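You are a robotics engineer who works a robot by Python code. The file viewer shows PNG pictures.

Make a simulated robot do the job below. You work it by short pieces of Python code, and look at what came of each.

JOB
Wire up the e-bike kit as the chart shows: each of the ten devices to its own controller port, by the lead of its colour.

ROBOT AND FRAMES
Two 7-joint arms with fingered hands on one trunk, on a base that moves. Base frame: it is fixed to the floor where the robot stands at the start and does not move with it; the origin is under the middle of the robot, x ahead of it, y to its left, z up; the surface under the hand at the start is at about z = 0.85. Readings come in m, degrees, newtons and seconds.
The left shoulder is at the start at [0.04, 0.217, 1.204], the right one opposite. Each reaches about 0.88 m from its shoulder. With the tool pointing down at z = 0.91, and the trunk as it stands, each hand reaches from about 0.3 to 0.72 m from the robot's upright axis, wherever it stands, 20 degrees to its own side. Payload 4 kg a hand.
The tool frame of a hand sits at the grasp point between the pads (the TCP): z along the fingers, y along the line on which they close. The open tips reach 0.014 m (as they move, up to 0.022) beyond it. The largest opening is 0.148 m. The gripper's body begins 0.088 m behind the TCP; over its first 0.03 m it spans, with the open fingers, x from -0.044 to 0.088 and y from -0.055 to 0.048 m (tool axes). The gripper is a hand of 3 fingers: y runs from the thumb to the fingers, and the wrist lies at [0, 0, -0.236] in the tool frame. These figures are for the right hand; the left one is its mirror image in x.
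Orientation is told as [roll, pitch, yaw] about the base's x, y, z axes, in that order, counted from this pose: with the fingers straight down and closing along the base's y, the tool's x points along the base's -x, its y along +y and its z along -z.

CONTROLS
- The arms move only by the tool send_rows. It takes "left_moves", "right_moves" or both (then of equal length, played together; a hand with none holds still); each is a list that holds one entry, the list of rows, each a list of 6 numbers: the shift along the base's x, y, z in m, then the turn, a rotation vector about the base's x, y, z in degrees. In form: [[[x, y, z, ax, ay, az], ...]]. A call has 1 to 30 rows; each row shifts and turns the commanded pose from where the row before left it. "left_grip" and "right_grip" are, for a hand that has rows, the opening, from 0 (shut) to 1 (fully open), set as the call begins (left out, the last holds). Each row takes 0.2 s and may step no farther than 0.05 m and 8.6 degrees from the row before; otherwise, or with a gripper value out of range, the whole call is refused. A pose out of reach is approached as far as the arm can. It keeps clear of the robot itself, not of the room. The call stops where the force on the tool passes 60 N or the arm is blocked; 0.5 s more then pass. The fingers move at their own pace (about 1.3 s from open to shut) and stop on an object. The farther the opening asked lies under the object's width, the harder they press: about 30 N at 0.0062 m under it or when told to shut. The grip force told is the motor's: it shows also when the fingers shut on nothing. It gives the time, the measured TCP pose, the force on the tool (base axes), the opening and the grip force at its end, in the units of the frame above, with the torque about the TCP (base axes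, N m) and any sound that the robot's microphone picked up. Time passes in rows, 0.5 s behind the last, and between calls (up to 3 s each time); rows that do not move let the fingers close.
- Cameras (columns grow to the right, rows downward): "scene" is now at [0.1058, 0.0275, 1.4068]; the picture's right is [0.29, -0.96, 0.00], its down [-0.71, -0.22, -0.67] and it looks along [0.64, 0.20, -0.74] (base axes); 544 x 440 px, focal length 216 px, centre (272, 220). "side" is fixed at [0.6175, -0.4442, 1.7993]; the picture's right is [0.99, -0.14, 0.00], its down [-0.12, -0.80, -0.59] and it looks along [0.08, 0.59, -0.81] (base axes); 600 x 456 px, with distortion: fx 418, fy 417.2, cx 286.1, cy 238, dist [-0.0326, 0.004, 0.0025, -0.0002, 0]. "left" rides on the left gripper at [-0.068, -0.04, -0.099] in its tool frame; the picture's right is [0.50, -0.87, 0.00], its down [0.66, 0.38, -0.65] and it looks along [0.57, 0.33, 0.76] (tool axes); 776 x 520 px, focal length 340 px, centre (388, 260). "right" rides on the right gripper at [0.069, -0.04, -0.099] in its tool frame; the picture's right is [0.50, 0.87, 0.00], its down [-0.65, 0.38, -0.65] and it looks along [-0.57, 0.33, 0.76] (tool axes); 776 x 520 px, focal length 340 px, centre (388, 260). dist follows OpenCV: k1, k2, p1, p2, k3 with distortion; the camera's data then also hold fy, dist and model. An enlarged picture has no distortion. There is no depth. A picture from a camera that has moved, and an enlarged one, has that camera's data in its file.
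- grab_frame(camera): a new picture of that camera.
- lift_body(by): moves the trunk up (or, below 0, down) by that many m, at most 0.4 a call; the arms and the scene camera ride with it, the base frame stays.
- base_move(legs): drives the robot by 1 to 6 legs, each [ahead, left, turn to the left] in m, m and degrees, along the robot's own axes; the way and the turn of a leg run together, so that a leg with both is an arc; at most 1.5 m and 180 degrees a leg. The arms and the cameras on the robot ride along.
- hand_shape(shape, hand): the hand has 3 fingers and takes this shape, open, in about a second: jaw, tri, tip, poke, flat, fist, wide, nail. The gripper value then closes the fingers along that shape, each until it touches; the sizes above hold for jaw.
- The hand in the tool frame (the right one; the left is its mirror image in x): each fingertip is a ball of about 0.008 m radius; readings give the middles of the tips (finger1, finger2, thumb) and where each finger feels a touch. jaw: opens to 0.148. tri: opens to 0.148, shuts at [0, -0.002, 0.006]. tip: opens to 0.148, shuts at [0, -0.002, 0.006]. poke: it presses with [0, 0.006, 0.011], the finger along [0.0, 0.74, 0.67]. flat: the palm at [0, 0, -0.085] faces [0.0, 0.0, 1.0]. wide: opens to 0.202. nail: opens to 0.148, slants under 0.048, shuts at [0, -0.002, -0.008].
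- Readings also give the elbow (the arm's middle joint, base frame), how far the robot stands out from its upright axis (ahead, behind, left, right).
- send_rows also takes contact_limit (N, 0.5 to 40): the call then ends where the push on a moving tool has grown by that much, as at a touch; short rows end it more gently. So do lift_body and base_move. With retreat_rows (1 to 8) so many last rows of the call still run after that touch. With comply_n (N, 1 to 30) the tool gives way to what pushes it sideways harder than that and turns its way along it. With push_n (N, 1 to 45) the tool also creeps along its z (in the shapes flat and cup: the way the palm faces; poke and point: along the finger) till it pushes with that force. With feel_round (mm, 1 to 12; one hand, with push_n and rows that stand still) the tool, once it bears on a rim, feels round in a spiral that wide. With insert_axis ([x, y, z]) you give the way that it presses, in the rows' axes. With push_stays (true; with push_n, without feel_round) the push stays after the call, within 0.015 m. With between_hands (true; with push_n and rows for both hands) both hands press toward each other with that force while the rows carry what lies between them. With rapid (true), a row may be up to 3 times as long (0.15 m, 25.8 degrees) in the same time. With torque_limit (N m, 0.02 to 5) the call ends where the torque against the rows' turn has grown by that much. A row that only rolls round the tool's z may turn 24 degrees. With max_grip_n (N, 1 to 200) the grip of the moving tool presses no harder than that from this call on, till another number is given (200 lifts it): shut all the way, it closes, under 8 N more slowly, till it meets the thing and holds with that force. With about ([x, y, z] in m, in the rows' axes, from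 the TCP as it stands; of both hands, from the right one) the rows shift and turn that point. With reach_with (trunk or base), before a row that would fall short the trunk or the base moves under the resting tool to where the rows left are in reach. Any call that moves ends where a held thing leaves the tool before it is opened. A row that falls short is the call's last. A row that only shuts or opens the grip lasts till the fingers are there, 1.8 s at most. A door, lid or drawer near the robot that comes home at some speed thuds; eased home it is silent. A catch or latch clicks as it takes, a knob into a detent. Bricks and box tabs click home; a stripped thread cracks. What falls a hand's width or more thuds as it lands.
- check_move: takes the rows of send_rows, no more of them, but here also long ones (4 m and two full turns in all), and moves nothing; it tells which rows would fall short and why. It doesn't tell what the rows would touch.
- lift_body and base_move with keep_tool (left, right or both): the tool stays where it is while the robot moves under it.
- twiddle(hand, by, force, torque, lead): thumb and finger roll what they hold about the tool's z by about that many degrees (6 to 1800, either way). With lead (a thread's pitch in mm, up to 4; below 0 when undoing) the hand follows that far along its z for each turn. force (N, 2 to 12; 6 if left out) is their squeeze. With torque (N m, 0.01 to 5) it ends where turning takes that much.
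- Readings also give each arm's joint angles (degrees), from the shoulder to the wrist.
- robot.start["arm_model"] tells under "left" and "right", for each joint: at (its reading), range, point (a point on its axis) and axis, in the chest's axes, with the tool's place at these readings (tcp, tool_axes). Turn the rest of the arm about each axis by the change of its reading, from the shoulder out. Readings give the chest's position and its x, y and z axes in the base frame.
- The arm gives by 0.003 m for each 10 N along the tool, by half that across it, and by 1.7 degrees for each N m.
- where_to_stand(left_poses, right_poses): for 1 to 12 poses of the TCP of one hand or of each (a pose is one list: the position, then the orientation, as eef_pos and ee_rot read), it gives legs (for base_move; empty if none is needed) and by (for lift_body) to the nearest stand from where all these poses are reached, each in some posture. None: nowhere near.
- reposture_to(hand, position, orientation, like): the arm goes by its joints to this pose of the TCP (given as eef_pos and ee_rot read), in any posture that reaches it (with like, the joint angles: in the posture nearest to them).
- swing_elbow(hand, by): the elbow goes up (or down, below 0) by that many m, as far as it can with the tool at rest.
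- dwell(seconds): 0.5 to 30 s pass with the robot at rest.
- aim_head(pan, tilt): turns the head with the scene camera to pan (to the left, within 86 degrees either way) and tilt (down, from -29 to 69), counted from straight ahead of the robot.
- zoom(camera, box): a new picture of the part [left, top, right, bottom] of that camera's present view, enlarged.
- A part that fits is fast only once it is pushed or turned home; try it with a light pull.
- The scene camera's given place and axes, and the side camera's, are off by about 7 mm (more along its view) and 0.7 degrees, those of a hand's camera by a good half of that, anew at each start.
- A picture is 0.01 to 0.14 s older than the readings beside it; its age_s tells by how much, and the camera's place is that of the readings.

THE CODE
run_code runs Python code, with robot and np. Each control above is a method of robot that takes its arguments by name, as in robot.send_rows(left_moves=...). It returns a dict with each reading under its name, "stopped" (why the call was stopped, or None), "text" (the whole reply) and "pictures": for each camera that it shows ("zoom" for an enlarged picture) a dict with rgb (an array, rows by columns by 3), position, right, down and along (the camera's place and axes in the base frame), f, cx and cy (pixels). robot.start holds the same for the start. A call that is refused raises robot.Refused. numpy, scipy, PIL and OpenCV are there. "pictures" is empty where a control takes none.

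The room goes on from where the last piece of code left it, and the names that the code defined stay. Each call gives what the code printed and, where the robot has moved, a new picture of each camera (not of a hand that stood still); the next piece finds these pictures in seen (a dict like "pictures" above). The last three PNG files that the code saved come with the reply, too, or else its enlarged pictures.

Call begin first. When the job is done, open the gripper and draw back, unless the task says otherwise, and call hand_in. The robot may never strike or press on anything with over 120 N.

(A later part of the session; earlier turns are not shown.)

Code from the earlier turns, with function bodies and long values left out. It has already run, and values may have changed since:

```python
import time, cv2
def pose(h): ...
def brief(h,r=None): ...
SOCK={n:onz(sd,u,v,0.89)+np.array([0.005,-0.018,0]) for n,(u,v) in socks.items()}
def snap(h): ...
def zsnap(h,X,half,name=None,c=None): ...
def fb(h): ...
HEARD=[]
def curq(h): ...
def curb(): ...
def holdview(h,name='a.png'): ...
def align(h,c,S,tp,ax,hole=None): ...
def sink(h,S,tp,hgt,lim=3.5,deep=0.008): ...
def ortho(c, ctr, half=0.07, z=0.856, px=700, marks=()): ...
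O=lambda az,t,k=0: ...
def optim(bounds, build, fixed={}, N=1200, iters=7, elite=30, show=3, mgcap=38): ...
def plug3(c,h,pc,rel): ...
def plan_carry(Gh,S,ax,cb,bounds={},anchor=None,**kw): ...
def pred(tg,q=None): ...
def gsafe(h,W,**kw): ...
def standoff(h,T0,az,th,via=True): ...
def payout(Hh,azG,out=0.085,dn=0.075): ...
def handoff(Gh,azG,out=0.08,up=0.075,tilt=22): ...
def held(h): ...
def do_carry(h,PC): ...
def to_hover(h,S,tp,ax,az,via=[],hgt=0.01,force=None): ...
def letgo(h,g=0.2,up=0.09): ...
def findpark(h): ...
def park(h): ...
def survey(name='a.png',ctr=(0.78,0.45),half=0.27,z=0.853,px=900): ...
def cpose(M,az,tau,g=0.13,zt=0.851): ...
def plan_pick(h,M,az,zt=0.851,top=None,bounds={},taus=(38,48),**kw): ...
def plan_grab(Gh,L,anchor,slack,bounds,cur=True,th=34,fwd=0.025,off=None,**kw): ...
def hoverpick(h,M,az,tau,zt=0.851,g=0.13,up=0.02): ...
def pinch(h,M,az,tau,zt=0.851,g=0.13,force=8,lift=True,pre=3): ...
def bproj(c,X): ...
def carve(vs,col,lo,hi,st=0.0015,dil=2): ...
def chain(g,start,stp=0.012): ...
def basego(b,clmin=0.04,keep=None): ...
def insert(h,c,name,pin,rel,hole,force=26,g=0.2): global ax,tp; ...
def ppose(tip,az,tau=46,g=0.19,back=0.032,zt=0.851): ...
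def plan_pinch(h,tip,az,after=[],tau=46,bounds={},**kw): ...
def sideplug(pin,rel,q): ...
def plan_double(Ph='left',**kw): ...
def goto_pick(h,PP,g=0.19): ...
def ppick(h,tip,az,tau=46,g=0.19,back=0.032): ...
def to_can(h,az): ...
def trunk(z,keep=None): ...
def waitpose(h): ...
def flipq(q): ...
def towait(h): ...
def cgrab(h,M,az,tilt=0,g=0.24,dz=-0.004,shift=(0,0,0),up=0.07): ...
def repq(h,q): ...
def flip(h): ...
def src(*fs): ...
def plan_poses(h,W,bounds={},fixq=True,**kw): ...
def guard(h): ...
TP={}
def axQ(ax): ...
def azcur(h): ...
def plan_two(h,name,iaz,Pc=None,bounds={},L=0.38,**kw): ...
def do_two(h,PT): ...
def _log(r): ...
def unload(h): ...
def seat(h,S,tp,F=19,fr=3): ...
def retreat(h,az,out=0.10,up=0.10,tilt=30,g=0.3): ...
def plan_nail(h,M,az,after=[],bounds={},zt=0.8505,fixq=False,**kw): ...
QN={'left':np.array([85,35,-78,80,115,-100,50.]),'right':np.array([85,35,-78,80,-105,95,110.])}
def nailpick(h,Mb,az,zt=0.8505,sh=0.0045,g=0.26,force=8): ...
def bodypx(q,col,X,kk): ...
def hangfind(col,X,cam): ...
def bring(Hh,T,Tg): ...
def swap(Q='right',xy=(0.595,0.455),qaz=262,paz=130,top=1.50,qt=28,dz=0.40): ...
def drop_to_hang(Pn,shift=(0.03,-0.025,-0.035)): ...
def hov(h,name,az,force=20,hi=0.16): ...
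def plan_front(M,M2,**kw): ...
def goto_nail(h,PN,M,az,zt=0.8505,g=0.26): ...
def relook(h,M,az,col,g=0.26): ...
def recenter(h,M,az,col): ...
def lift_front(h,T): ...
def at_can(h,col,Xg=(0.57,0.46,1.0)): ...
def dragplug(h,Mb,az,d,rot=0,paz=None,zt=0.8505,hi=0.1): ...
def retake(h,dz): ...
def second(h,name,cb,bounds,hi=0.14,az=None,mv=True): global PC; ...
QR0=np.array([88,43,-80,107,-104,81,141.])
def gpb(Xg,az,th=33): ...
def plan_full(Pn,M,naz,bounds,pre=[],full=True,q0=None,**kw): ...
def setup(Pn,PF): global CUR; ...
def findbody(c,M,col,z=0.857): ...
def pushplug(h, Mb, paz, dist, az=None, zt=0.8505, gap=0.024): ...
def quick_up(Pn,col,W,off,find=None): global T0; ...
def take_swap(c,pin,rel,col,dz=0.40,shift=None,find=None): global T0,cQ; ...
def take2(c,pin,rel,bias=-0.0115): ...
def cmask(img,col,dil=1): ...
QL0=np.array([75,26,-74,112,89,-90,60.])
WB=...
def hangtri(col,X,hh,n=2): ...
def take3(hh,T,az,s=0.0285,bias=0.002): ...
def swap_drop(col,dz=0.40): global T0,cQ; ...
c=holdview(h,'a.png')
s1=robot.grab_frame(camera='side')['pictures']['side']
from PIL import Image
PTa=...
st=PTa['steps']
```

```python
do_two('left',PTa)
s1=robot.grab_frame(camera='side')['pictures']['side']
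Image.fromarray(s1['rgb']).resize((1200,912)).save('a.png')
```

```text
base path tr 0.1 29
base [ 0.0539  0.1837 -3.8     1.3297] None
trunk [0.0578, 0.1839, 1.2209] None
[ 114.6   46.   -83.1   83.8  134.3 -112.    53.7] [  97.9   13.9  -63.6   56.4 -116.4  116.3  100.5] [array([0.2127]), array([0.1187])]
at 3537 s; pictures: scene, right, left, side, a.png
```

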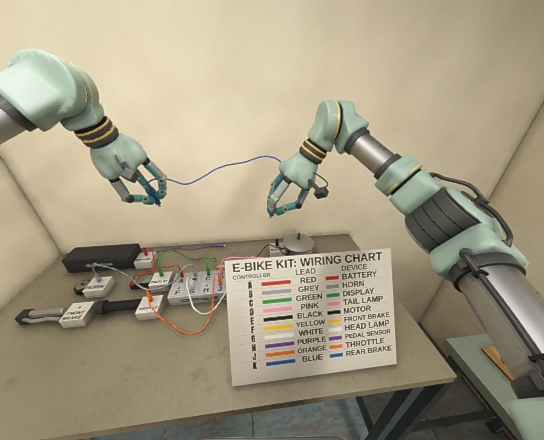

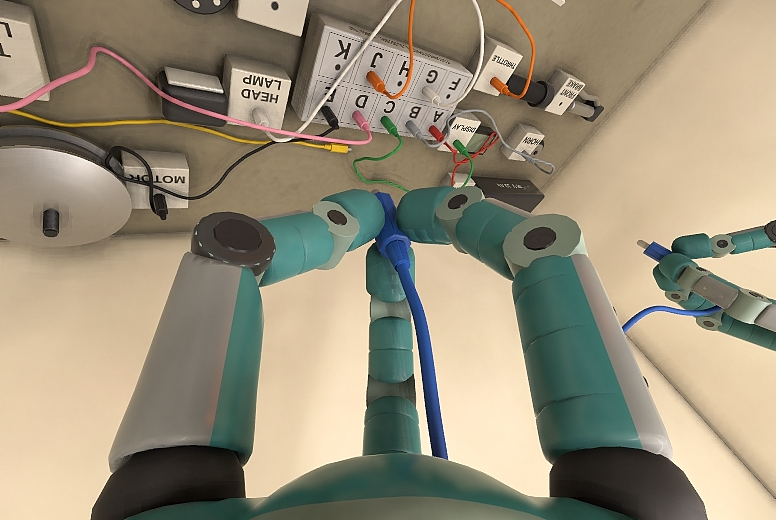

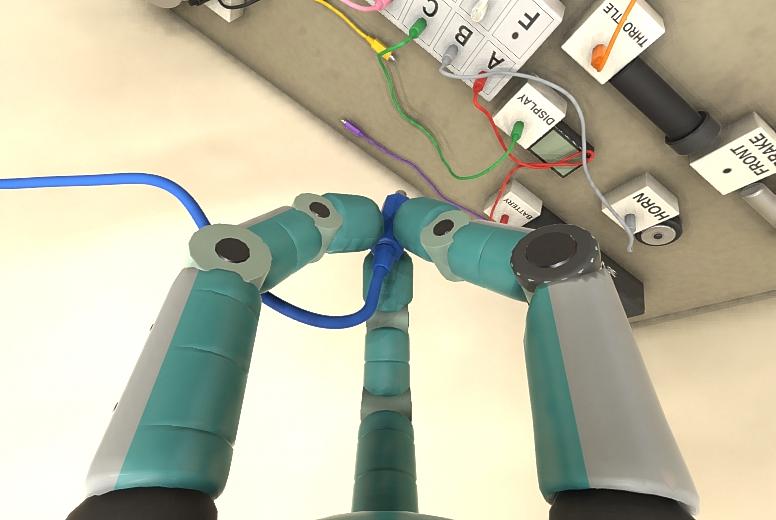

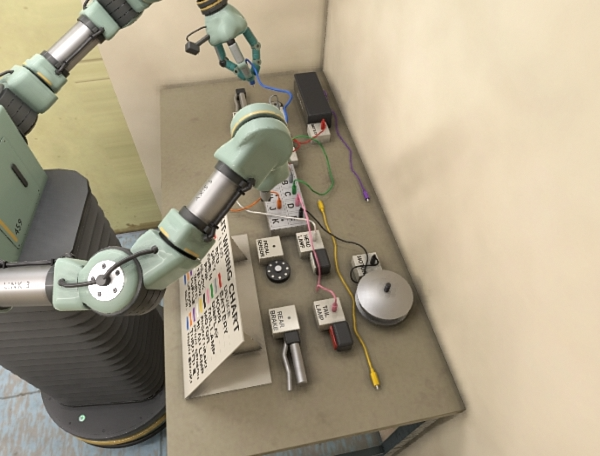

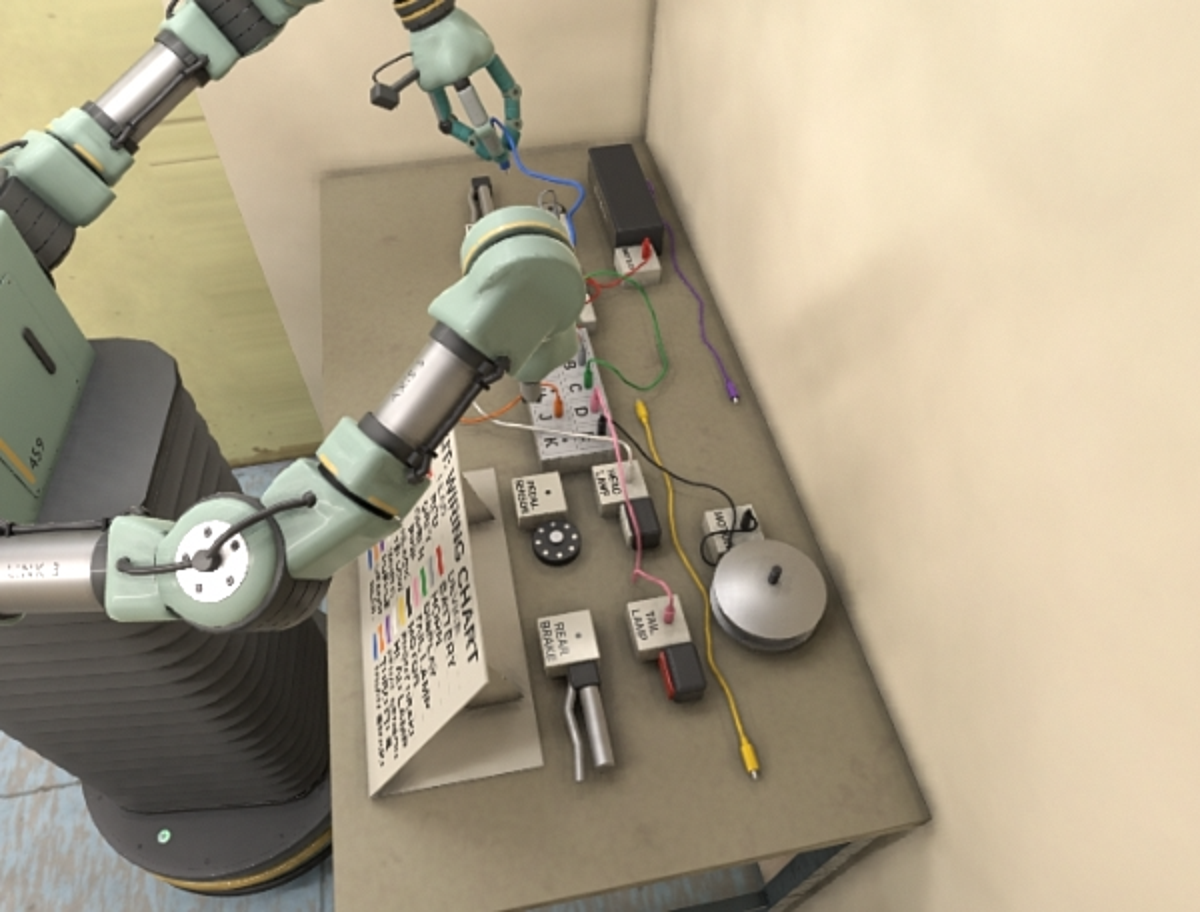

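```python
c=hov('left','K',PTa['x']['iaz'])
```

```text
left [ 78.  23. -77.  70. 102. -96.  48.] e 0.0 cl 0.02 mg 33 mu 0.069
left t 3555.9 pos [0.7099, 0.2641, 0.9394] rot [14.0, -0.9, -121.5] F [-0.3, -0.3, -0.6] gap 0.0144 gf 19.8 stop None
  gap 0.0144 gf 19.8 F [-0.3, -0.3, -0.6] tips [[-0.0095, 0.0059, 0.0038], [0.011, 0.006, 0.0043], [-0.0003, -0.0106, 0.0043]] touch [[-0.0054, 0.0033, 0.0025], [0.0071, 0.004, 0.0037], [0.0013, -0.0059, 0.0046]]
hole [412.2161 193.8097] pin [394.2 255.6] rel [322.694  480.0494]
at 3556 s; pictures: scene, left, side, a.png
```

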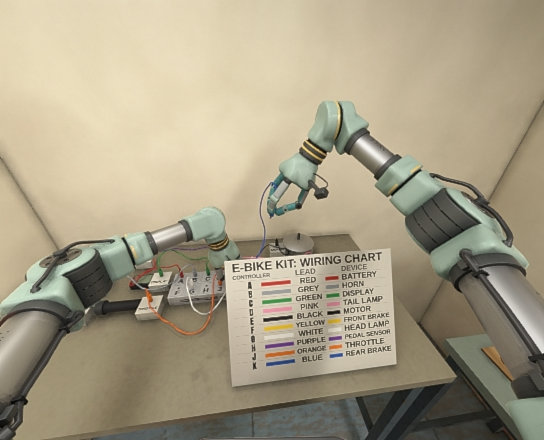

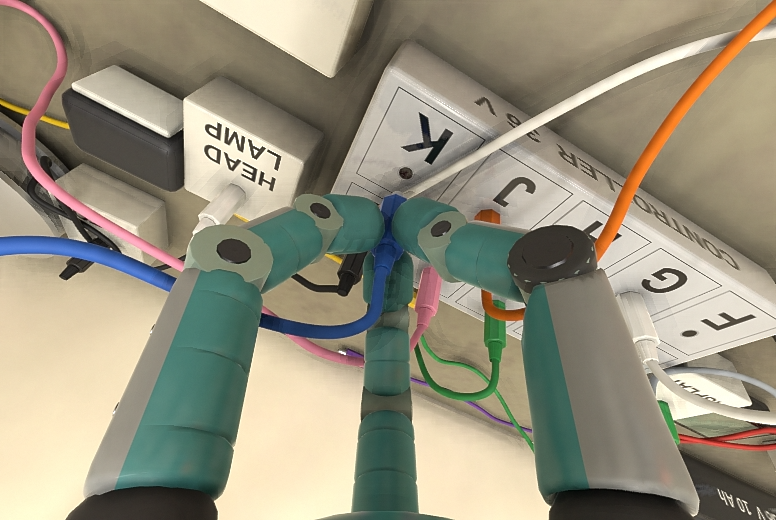

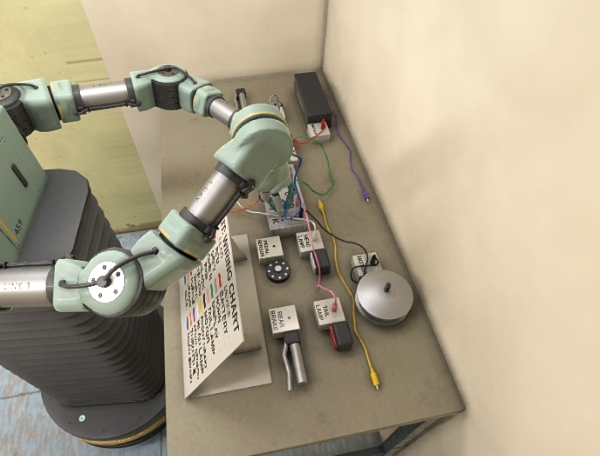

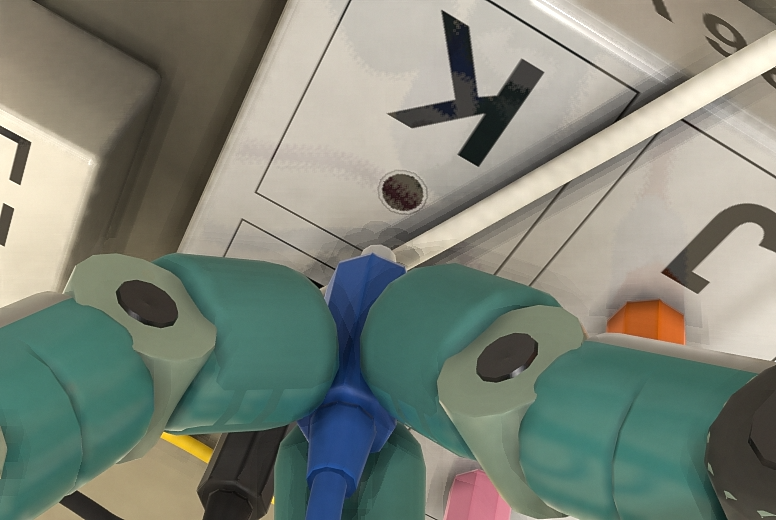

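```python
def crop(c,box,s=4,name='a.png',marks=()):
    x0,y0,x1,y1=box;im=cv2.resize(c['rgb'][y0:y1,x0:x1],None,fx=s,fy=s,interpolation=cv2.INTER_CUBIC)
    for (u,v,r) in marks: cv2.circle(im,(int((u-x0)*s),int((v-y0)*s)),int(r*s),(255,0,255),1)
    Image.fromarray(im).save(name)
crop(c,(280,150,480,520),3,marks=[(378,262,17),(333,478,2),(403,191,22)])
```

```text
at 3556 s; pictures: a.png
```

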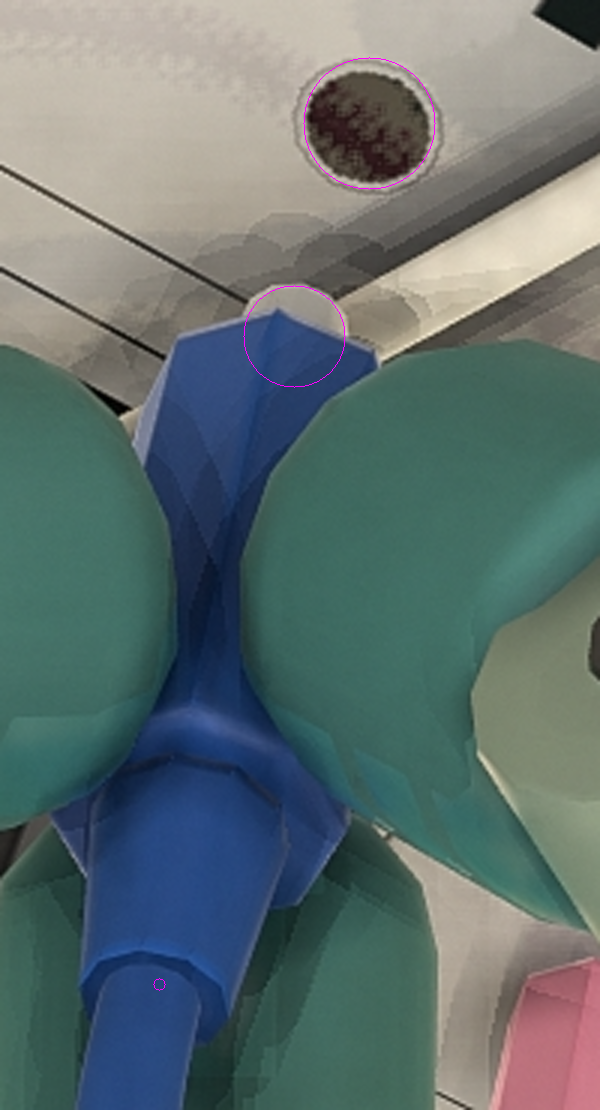

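```python
ok=insert('left',c,'K',(379,262),(332,486),(403,192))
print(HEARD[-3:])
```

```text
tp [ 0.0003 -0.0046  0.0374] ax [-0.0082 -0.1627  0.9866] theta 9.4 grip from tip 0.0342 [-0.  -0.5  0.7  0.1]
hole px [403 192] vs map [ 0.0006 -0.0013  0.    ] tip-hole [0.0034 0.0006 0.0115] tilt [ 3.6  3.2 -0. ]
stop stopped in row 13 (left hand): the force on the tool changed by as muc tip rel [ 0.0002 -0.0006 -0.0046] F [-0.85, 0.01, -0.04]
  gap 0.0157 gf 26.0 F [0.0, 0.7, -0.9] tips [[-0.0093, 0.0049, 0.003], [0.011, 0.006, 0.0043], [0.0003, -0.0102, 0.0032]] touch [[-0.0052, 0.0032, 0.0028], [0.007, 0.0053, 0.0041], [0.0, -0.0052, 0.0042]]
   HEARD snap
push 19 tip rel [-0.0001 -0.0008 -0.0124] [-4.5, 2.9, 17.1]
  gap 0.0155 gf 25.8 F [-1.5, 0.3, 0.9] tips [[-0.0088, 0.0049, 0.0034], [0.0108, 0.0056, 0.0037], [0.0003, -0.0102, 0.0032]] touch [[-0.0047, 0.0031, 0.0032], [0.0066, 0.0037, 0.0022], [-0.0001, -0.0059, 0.0041]]
left t 3572.0 pos [0.7106, 0.2601, 1.0074] rot [9.2, 0.7, -121.4] F [0.3, 0.3, -0.5] gap 0.0295 gf 0.1 stop None
K SEATED
[(3322.2, 'snap'), (3373.4, 'snap'), (3563.5, 'snap')]
at 3572 s; pictures: scene, left, side
```

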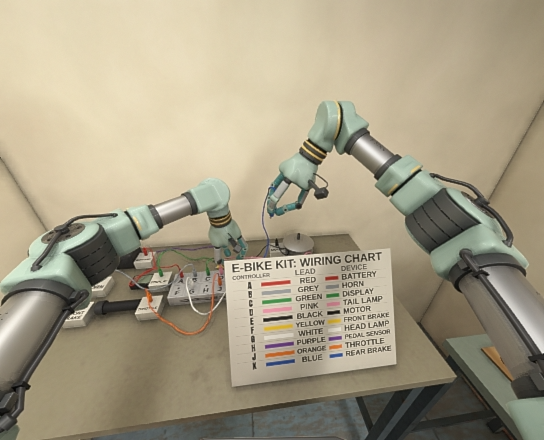

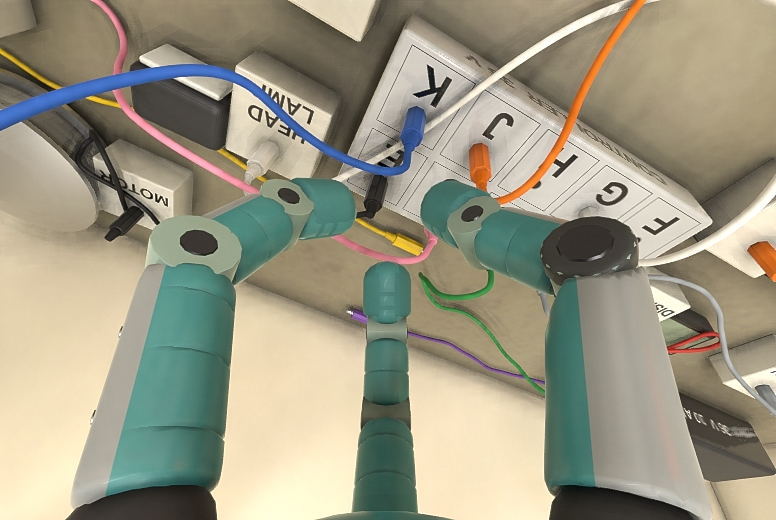

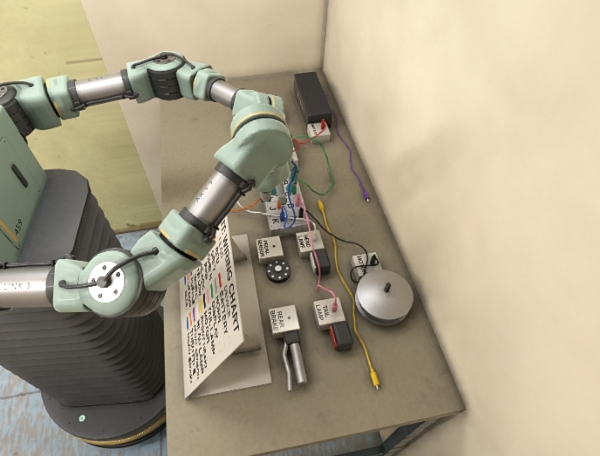

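```python
P,R=pose('left')
r=gsafe('left',[(P+[-0.01,0.06,0.05],R),(P+[-0.06,0.18,0.14],O(145,25))],step=0.012,grip=0.3,contact_limit=2);brief('left')
print(azcur('right'))
trunk(1.333,'right');park('left')
PC=plan_carry('right',np.array(SOCK['rbrake']),TP['right'][1],((0.68,0.76),(0.02,0.12),(1.12,1.2)),dict(bh=(5,50),by=(0.1,0.35),d1=(-25,25),d2=(-15,15)))
```

```text
left [  97.   54.  -76.   93.  124. -103.   41.] e 0.0 cl 0.023 mg 40 mu 0.091
left t 3582.0 pos [0.6495, 0.4428, 1.1457] rot [25.0, -0.2, -125.2] F [-0.3, -0.1, -1.2] gap 0.0448 gf 0.0 stop None
264.86056209939744
trunk [0.0594, 0.1833, 1.3323] None
transit score 0.052 [[148.0, 30.0, -125.0, 113.0, 142.0, -76.0, 50.0]]
score 44.0 mg 37 cl 0.053 mu 1.000 err 0.0000 b [ 0.074  0.183 43.016  1.333] {'bx': 0.01, 'by': 0.18, 'bh': 43.02, 'bz': 1.33, 'cx': 0.68, 'cy': 0.02, 'cz': 1.16, 'ct': 11.38, 'd1': 19.67, 'd2': 15.0}
   right [  96.   14.  -86.   55. -115.  112.   87.] [  62.   87. -102.   82.  -82.   61.   69.]
az0 264.921601476513 az 299.5872791073839
at 3587 s; pictures: scene, left, side
```

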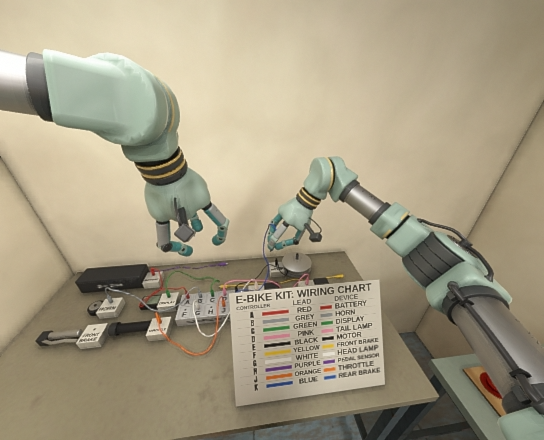

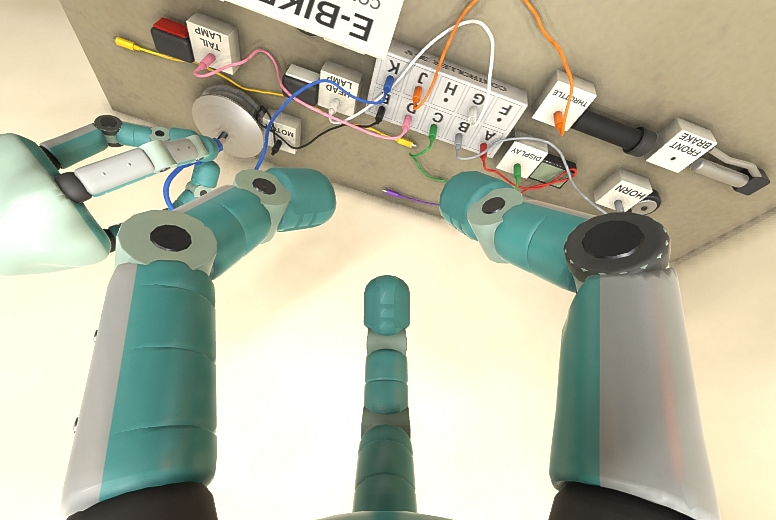

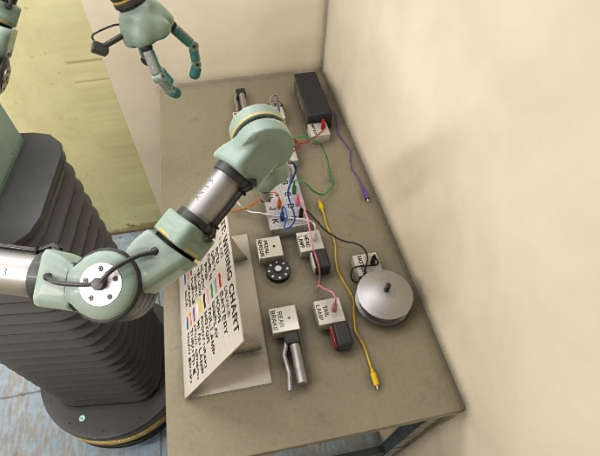

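```python
PC=plan_carry('right',np.array(SOCK['rbrake']),TP['right'][1],((0.73,0.77),(0.03,0.10),(1.12,1.17)),dict(bh=(5,45),by=(0.1,0.35),d1=(-20,20),d2=(-10,10)))
do_carry('right',PC);guard('right')
c=hov('right','rbrake',PC['az'],hi=0.14)
```

```text
score 18.3 mg 14 cl 0.020 mu 1.000 err 0.0000 b [ 0.067  0.175 43.798  1.258] {'bx': 0.01, 'by': 0.17, 'bh': 43.8, 'bz': 1.26, 'cx': 0.73, 'cy': 0.1, 'cz': 1.16, 'ct': 35.0, 'd1': 2.21, 'd2': 9.94}
   right [  85.   16.  -67.   53. -109.  101.   95.] [ 53.  96. -83.  93. -87.  64.  97.]
az0 264.921601476513 az 277.0718662574943
right [  89.    7.  -76.   26. -101.  102.   75.] e 0.0 cl 0.104 mg 14 mu 0.208
base path tr 0.099 7
base [ 0.0614  0.1771 43.7     1.3322] None
trunk [0.0706, 0.1759, 1.258] None
[ 58.6  91.4 -40.9  92.6 -95.3  97.1 110.4] [ 75.  92. -57.  93. -96.  97. 111.] [0.0934]
right [ 35.  99. -64.  93. -84.  66.  94.] e 0.0 cl 0.017 mg 43 mu 0.469
right t 3615.6 pos [0.6837, -0.0262, 0.9302] rot [15.7, 2.4, 7.8] F [0.0, -0.1, -0.4] gap 0.0147 gf 20.1 stop None
  gap 0.0147 gf 20.1 F [0.0, -0.1, -0.4] tips [[0.0099, 0.0056, 0.0038], [-0.0098, 0.0072, 0.004], [-0.0005, -0.0119, 0.004]] touch [[0.0048, 0.0024, 0.0041], [-0.0068, 0.0034, 0.0043], [-0.0005, -0.007, 0.0042]]
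hole [363.3677 194.9202] pin [395.5212 243.807 ] rel [481.3145 459.2877]
at 3616 s; pictures: scene, right, left, side, a.png
```

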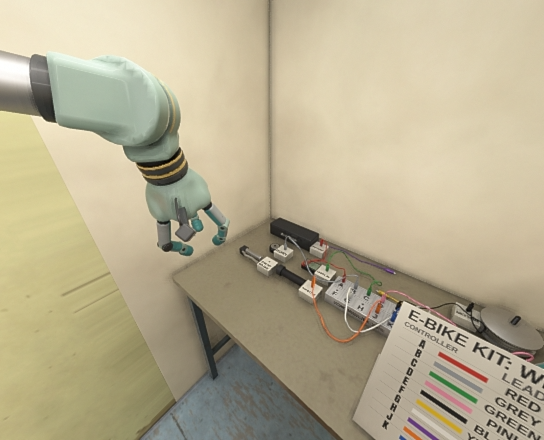

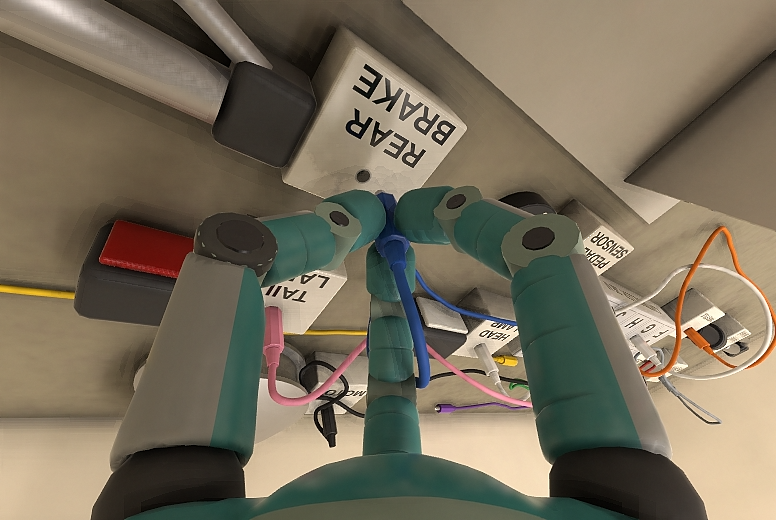

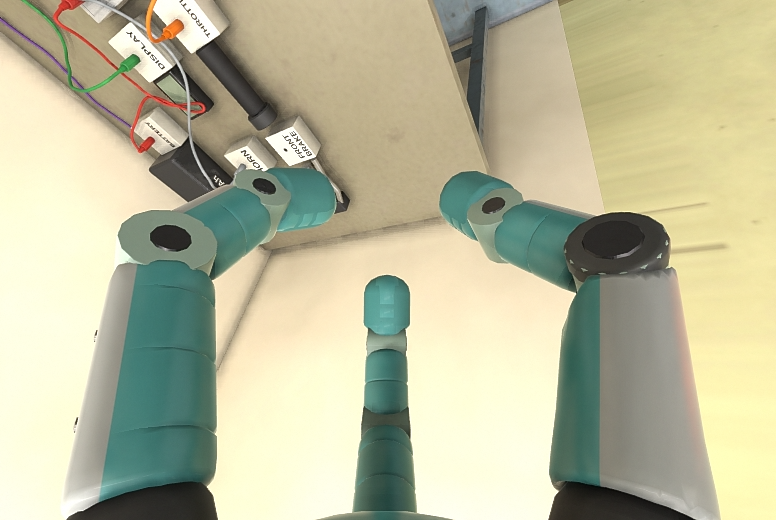

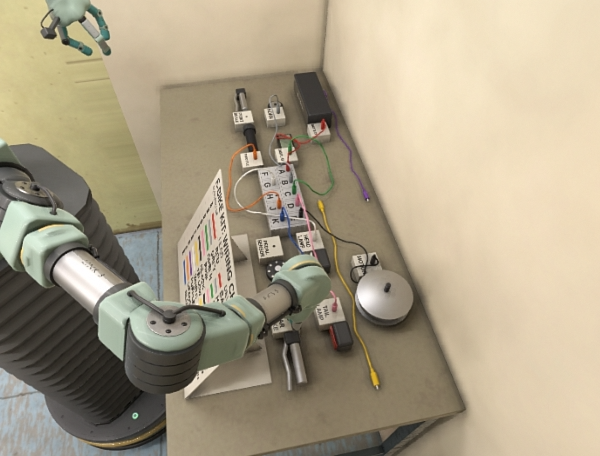

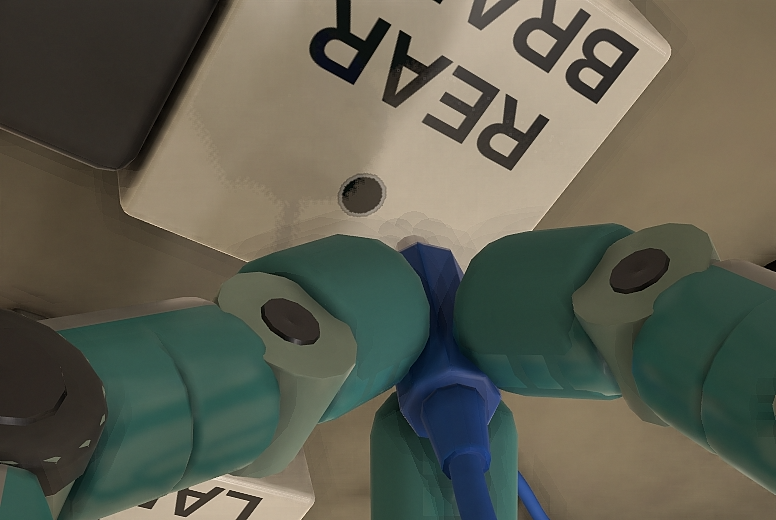

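```python
crop(c,(330,160,530,520),3,marks=[(413,253,17),(465,460,2),(362,194,22)])
```

```text
at 3616 s; pictures: a.png
```

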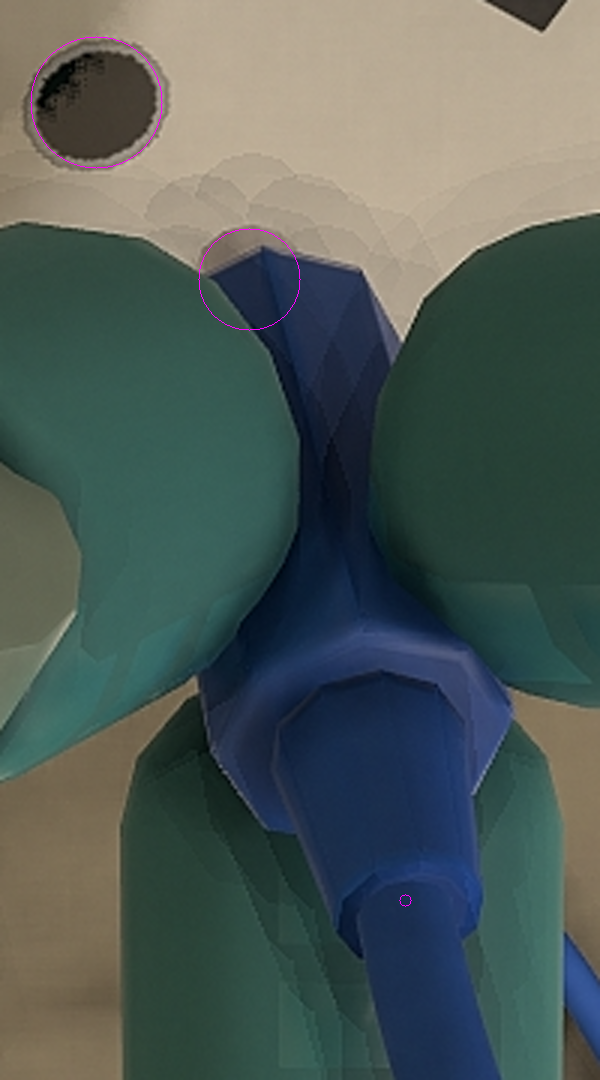

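```python
ok=insert('right',c,'rbrake',(413,253),(466,466),(362,194))
print(HEARD[-3:])
```

```text
tp [-0.0009 -0.0046  0.0345] ax [-0.0245 -0.1613  0.9866] theta 9.4 grip from tip 0.0305 [0.  0.9 1.  0.2]
hole px [362 194] vs map [-0.     -0.0003  0.    ] tip-hole [-0.0009  0.0059  0.0106] tilt [-6.1 -1.8  0. ]
stop stopped in row 13 (right hand): the force on the tool changed by as mu tip rel [-0.0008 -0.0016 -0.0039] F [0.94, 1.12, -0.59]
  gap 0.0151 gf 26.1 F [1.6, 1.3, 0.1] tips [[0.0089, 0.0052, 0.0043], [-0.0098, 0.0072, 0.004], [-0.0002, -0.0103, 0.0036]] touch [[0.0049, 0.0024, 0.0029], [-0.0055, 0.0036, 0.0037], [0.0001, -0.0059, 0.0041]]
   HEARD snap
push 19 tip rel [-0.0005 -0.0008 -0.0141] [0.7, 1.0, 16.0]
  gap 0.0155 gf 26.1 F [2.0, 1.5, 1.4] tips [[0.0095, 0.0044, 0.0026], [-0.0095, 0.0071, 0.0041], [-0.0007, -0.0105, 0.003]] touch [[0.0047, 0.0028, 0.003], [-0.0059, 0.0036, 0.0045], [0.0002, -0.0065, 0.0039]]
right t 3632.3 pos [0.6857, -0.0288, 0.9985] rot [9.2, 1.6, 7.5] F [0.2, -0.1, -0.3] gap 0.0282 gf 0.0 stop None
rbrake SEATED
[(3373.4, 'snap'), (3563.5, 'snap'), (3622.8, 'snap')]
at 3632 s; pictures: scene, right, side
```

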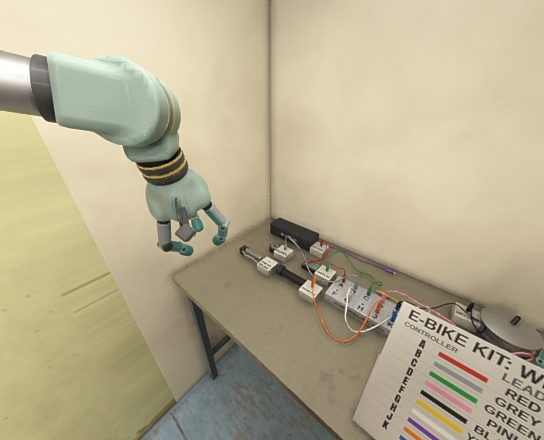

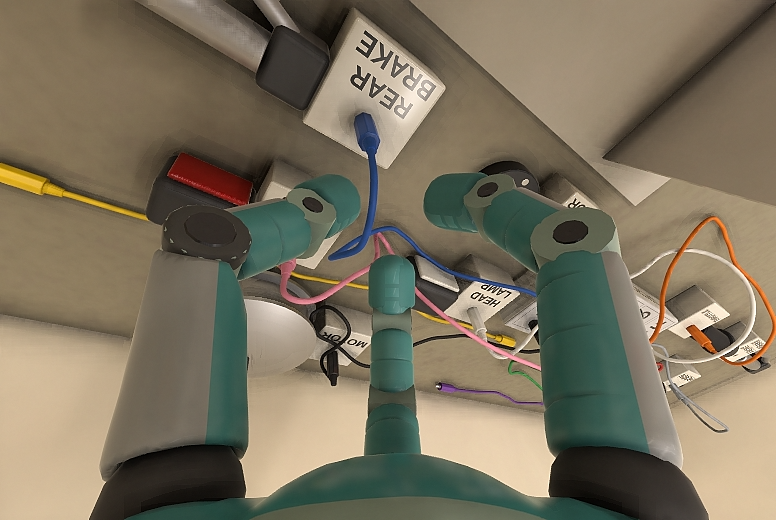

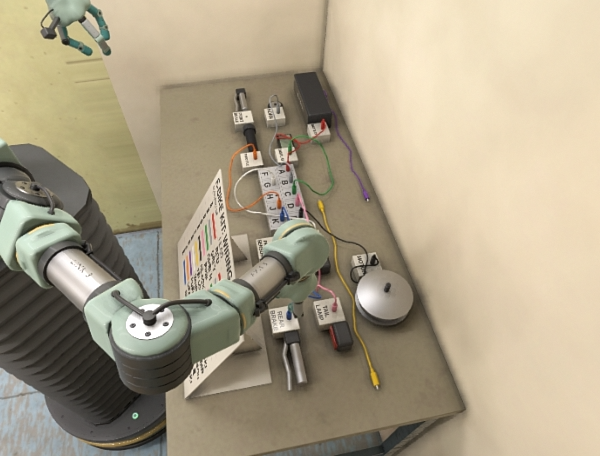

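```python
r=retreat('right',277,0.04,0.18,tilt=20)
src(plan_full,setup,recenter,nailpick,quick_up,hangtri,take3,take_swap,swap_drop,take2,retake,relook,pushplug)
print(QL0,QR0,QN,WB)
print(CUR)
```

```text
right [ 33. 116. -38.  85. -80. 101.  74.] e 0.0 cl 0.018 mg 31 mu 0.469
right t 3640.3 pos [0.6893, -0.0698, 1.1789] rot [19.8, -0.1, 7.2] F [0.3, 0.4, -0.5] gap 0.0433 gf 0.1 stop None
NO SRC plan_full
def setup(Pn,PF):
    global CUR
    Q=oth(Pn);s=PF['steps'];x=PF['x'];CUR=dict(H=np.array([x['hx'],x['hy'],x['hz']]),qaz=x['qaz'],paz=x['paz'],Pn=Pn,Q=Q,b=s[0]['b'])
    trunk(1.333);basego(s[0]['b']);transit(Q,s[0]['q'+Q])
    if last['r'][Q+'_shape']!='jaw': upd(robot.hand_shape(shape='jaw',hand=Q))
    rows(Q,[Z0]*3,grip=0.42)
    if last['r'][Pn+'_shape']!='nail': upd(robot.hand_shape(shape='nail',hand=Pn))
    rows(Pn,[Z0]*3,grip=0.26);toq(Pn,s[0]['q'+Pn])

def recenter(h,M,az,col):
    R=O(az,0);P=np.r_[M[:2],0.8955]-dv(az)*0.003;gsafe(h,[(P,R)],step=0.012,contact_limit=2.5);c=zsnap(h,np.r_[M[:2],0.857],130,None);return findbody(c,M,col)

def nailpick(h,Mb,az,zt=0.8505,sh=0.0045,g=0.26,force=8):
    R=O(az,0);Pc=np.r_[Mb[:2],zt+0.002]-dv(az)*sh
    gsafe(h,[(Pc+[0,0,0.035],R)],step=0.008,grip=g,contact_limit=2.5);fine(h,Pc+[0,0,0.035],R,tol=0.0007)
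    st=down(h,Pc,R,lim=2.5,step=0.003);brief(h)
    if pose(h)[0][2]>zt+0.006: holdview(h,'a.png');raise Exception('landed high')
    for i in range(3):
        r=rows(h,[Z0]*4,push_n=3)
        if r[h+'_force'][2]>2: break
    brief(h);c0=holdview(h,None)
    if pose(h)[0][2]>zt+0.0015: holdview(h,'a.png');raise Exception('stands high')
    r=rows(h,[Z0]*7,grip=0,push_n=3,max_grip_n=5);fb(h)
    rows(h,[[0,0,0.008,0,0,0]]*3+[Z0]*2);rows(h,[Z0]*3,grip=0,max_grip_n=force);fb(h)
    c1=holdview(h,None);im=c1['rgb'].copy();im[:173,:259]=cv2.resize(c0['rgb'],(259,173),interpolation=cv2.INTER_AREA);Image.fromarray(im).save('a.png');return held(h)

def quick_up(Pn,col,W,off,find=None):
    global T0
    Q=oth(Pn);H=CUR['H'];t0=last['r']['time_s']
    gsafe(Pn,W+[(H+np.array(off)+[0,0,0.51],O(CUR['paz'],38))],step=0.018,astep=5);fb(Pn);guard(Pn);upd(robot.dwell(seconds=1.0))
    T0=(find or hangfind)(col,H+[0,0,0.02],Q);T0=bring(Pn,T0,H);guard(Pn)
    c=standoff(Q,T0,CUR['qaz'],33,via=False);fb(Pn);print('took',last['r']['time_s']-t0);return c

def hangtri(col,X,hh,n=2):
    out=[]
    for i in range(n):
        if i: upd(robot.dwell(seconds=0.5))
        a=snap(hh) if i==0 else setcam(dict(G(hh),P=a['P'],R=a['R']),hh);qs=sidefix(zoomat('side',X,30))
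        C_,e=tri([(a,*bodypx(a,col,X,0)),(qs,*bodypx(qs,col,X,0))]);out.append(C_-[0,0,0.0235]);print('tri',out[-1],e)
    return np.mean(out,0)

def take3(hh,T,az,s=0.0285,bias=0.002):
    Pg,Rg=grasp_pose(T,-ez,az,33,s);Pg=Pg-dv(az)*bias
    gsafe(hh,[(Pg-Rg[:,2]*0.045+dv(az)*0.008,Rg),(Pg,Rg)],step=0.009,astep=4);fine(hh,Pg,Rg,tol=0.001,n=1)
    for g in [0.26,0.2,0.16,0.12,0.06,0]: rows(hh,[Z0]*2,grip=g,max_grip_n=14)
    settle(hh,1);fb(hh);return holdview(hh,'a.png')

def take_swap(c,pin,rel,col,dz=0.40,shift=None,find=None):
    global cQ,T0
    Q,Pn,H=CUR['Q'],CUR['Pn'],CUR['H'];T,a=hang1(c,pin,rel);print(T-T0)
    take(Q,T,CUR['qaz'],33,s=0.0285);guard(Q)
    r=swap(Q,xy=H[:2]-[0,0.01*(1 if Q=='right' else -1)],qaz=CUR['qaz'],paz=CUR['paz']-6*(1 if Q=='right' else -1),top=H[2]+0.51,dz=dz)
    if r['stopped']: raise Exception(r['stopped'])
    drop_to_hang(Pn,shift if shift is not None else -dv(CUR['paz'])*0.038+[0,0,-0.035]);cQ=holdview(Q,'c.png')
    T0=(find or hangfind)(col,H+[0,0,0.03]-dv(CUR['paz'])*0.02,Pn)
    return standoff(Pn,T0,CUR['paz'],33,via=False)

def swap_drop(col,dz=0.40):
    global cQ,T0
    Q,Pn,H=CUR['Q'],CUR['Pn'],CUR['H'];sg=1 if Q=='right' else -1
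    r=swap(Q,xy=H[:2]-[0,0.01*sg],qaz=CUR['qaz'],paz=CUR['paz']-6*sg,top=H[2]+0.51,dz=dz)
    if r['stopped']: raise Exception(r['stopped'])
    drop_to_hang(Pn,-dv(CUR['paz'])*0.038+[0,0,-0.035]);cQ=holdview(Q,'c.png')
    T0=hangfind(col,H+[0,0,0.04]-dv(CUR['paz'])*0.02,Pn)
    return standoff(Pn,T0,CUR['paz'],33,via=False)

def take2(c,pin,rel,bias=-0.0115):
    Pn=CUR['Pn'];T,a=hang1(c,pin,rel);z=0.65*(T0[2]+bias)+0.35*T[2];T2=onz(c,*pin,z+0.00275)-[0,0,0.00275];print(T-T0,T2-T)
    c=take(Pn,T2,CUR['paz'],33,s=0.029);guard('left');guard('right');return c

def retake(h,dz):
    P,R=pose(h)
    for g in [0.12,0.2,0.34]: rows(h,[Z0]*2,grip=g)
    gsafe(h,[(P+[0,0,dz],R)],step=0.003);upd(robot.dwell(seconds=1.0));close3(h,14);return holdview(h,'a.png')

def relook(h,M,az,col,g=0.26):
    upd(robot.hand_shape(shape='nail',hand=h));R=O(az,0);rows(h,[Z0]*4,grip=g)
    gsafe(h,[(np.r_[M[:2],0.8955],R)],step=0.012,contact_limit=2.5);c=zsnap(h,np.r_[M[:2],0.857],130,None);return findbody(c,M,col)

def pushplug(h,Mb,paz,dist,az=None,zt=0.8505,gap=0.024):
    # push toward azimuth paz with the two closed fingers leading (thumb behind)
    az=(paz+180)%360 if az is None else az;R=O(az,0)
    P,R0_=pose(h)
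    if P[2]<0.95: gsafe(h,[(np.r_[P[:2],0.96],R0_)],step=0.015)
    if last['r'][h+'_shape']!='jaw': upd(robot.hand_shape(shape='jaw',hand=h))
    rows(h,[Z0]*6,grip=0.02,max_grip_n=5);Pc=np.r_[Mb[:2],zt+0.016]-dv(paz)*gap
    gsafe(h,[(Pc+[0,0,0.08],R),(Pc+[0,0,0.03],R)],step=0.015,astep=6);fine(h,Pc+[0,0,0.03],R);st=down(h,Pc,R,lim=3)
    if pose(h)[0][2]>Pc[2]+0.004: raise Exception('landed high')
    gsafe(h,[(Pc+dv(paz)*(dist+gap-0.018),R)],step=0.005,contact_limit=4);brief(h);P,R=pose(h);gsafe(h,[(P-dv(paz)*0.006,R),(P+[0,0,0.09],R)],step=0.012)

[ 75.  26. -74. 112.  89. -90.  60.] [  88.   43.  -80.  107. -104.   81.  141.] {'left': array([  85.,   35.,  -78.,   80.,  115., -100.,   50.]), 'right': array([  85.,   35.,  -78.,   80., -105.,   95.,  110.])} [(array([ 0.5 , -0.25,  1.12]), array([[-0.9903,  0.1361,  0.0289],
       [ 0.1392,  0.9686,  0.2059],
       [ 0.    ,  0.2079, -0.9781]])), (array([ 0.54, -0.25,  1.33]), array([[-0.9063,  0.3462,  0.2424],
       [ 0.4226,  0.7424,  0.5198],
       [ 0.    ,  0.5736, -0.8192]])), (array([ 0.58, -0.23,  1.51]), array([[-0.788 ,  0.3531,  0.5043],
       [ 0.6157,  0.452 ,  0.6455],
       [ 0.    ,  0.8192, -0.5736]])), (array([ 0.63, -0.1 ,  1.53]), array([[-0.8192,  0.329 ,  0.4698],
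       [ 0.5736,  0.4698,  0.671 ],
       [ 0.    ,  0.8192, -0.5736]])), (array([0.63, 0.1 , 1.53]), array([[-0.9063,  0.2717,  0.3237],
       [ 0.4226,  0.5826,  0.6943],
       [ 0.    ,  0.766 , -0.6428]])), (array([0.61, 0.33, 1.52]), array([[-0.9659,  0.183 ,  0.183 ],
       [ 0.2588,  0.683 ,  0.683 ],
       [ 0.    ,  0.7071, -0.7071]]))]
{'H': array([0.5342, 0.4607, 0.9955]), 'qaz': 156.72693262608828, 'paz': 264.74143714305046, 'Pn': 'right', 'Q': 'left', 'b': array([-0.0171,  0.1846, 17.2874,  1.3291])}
at 3640 s; pictures: scene, right, side
```

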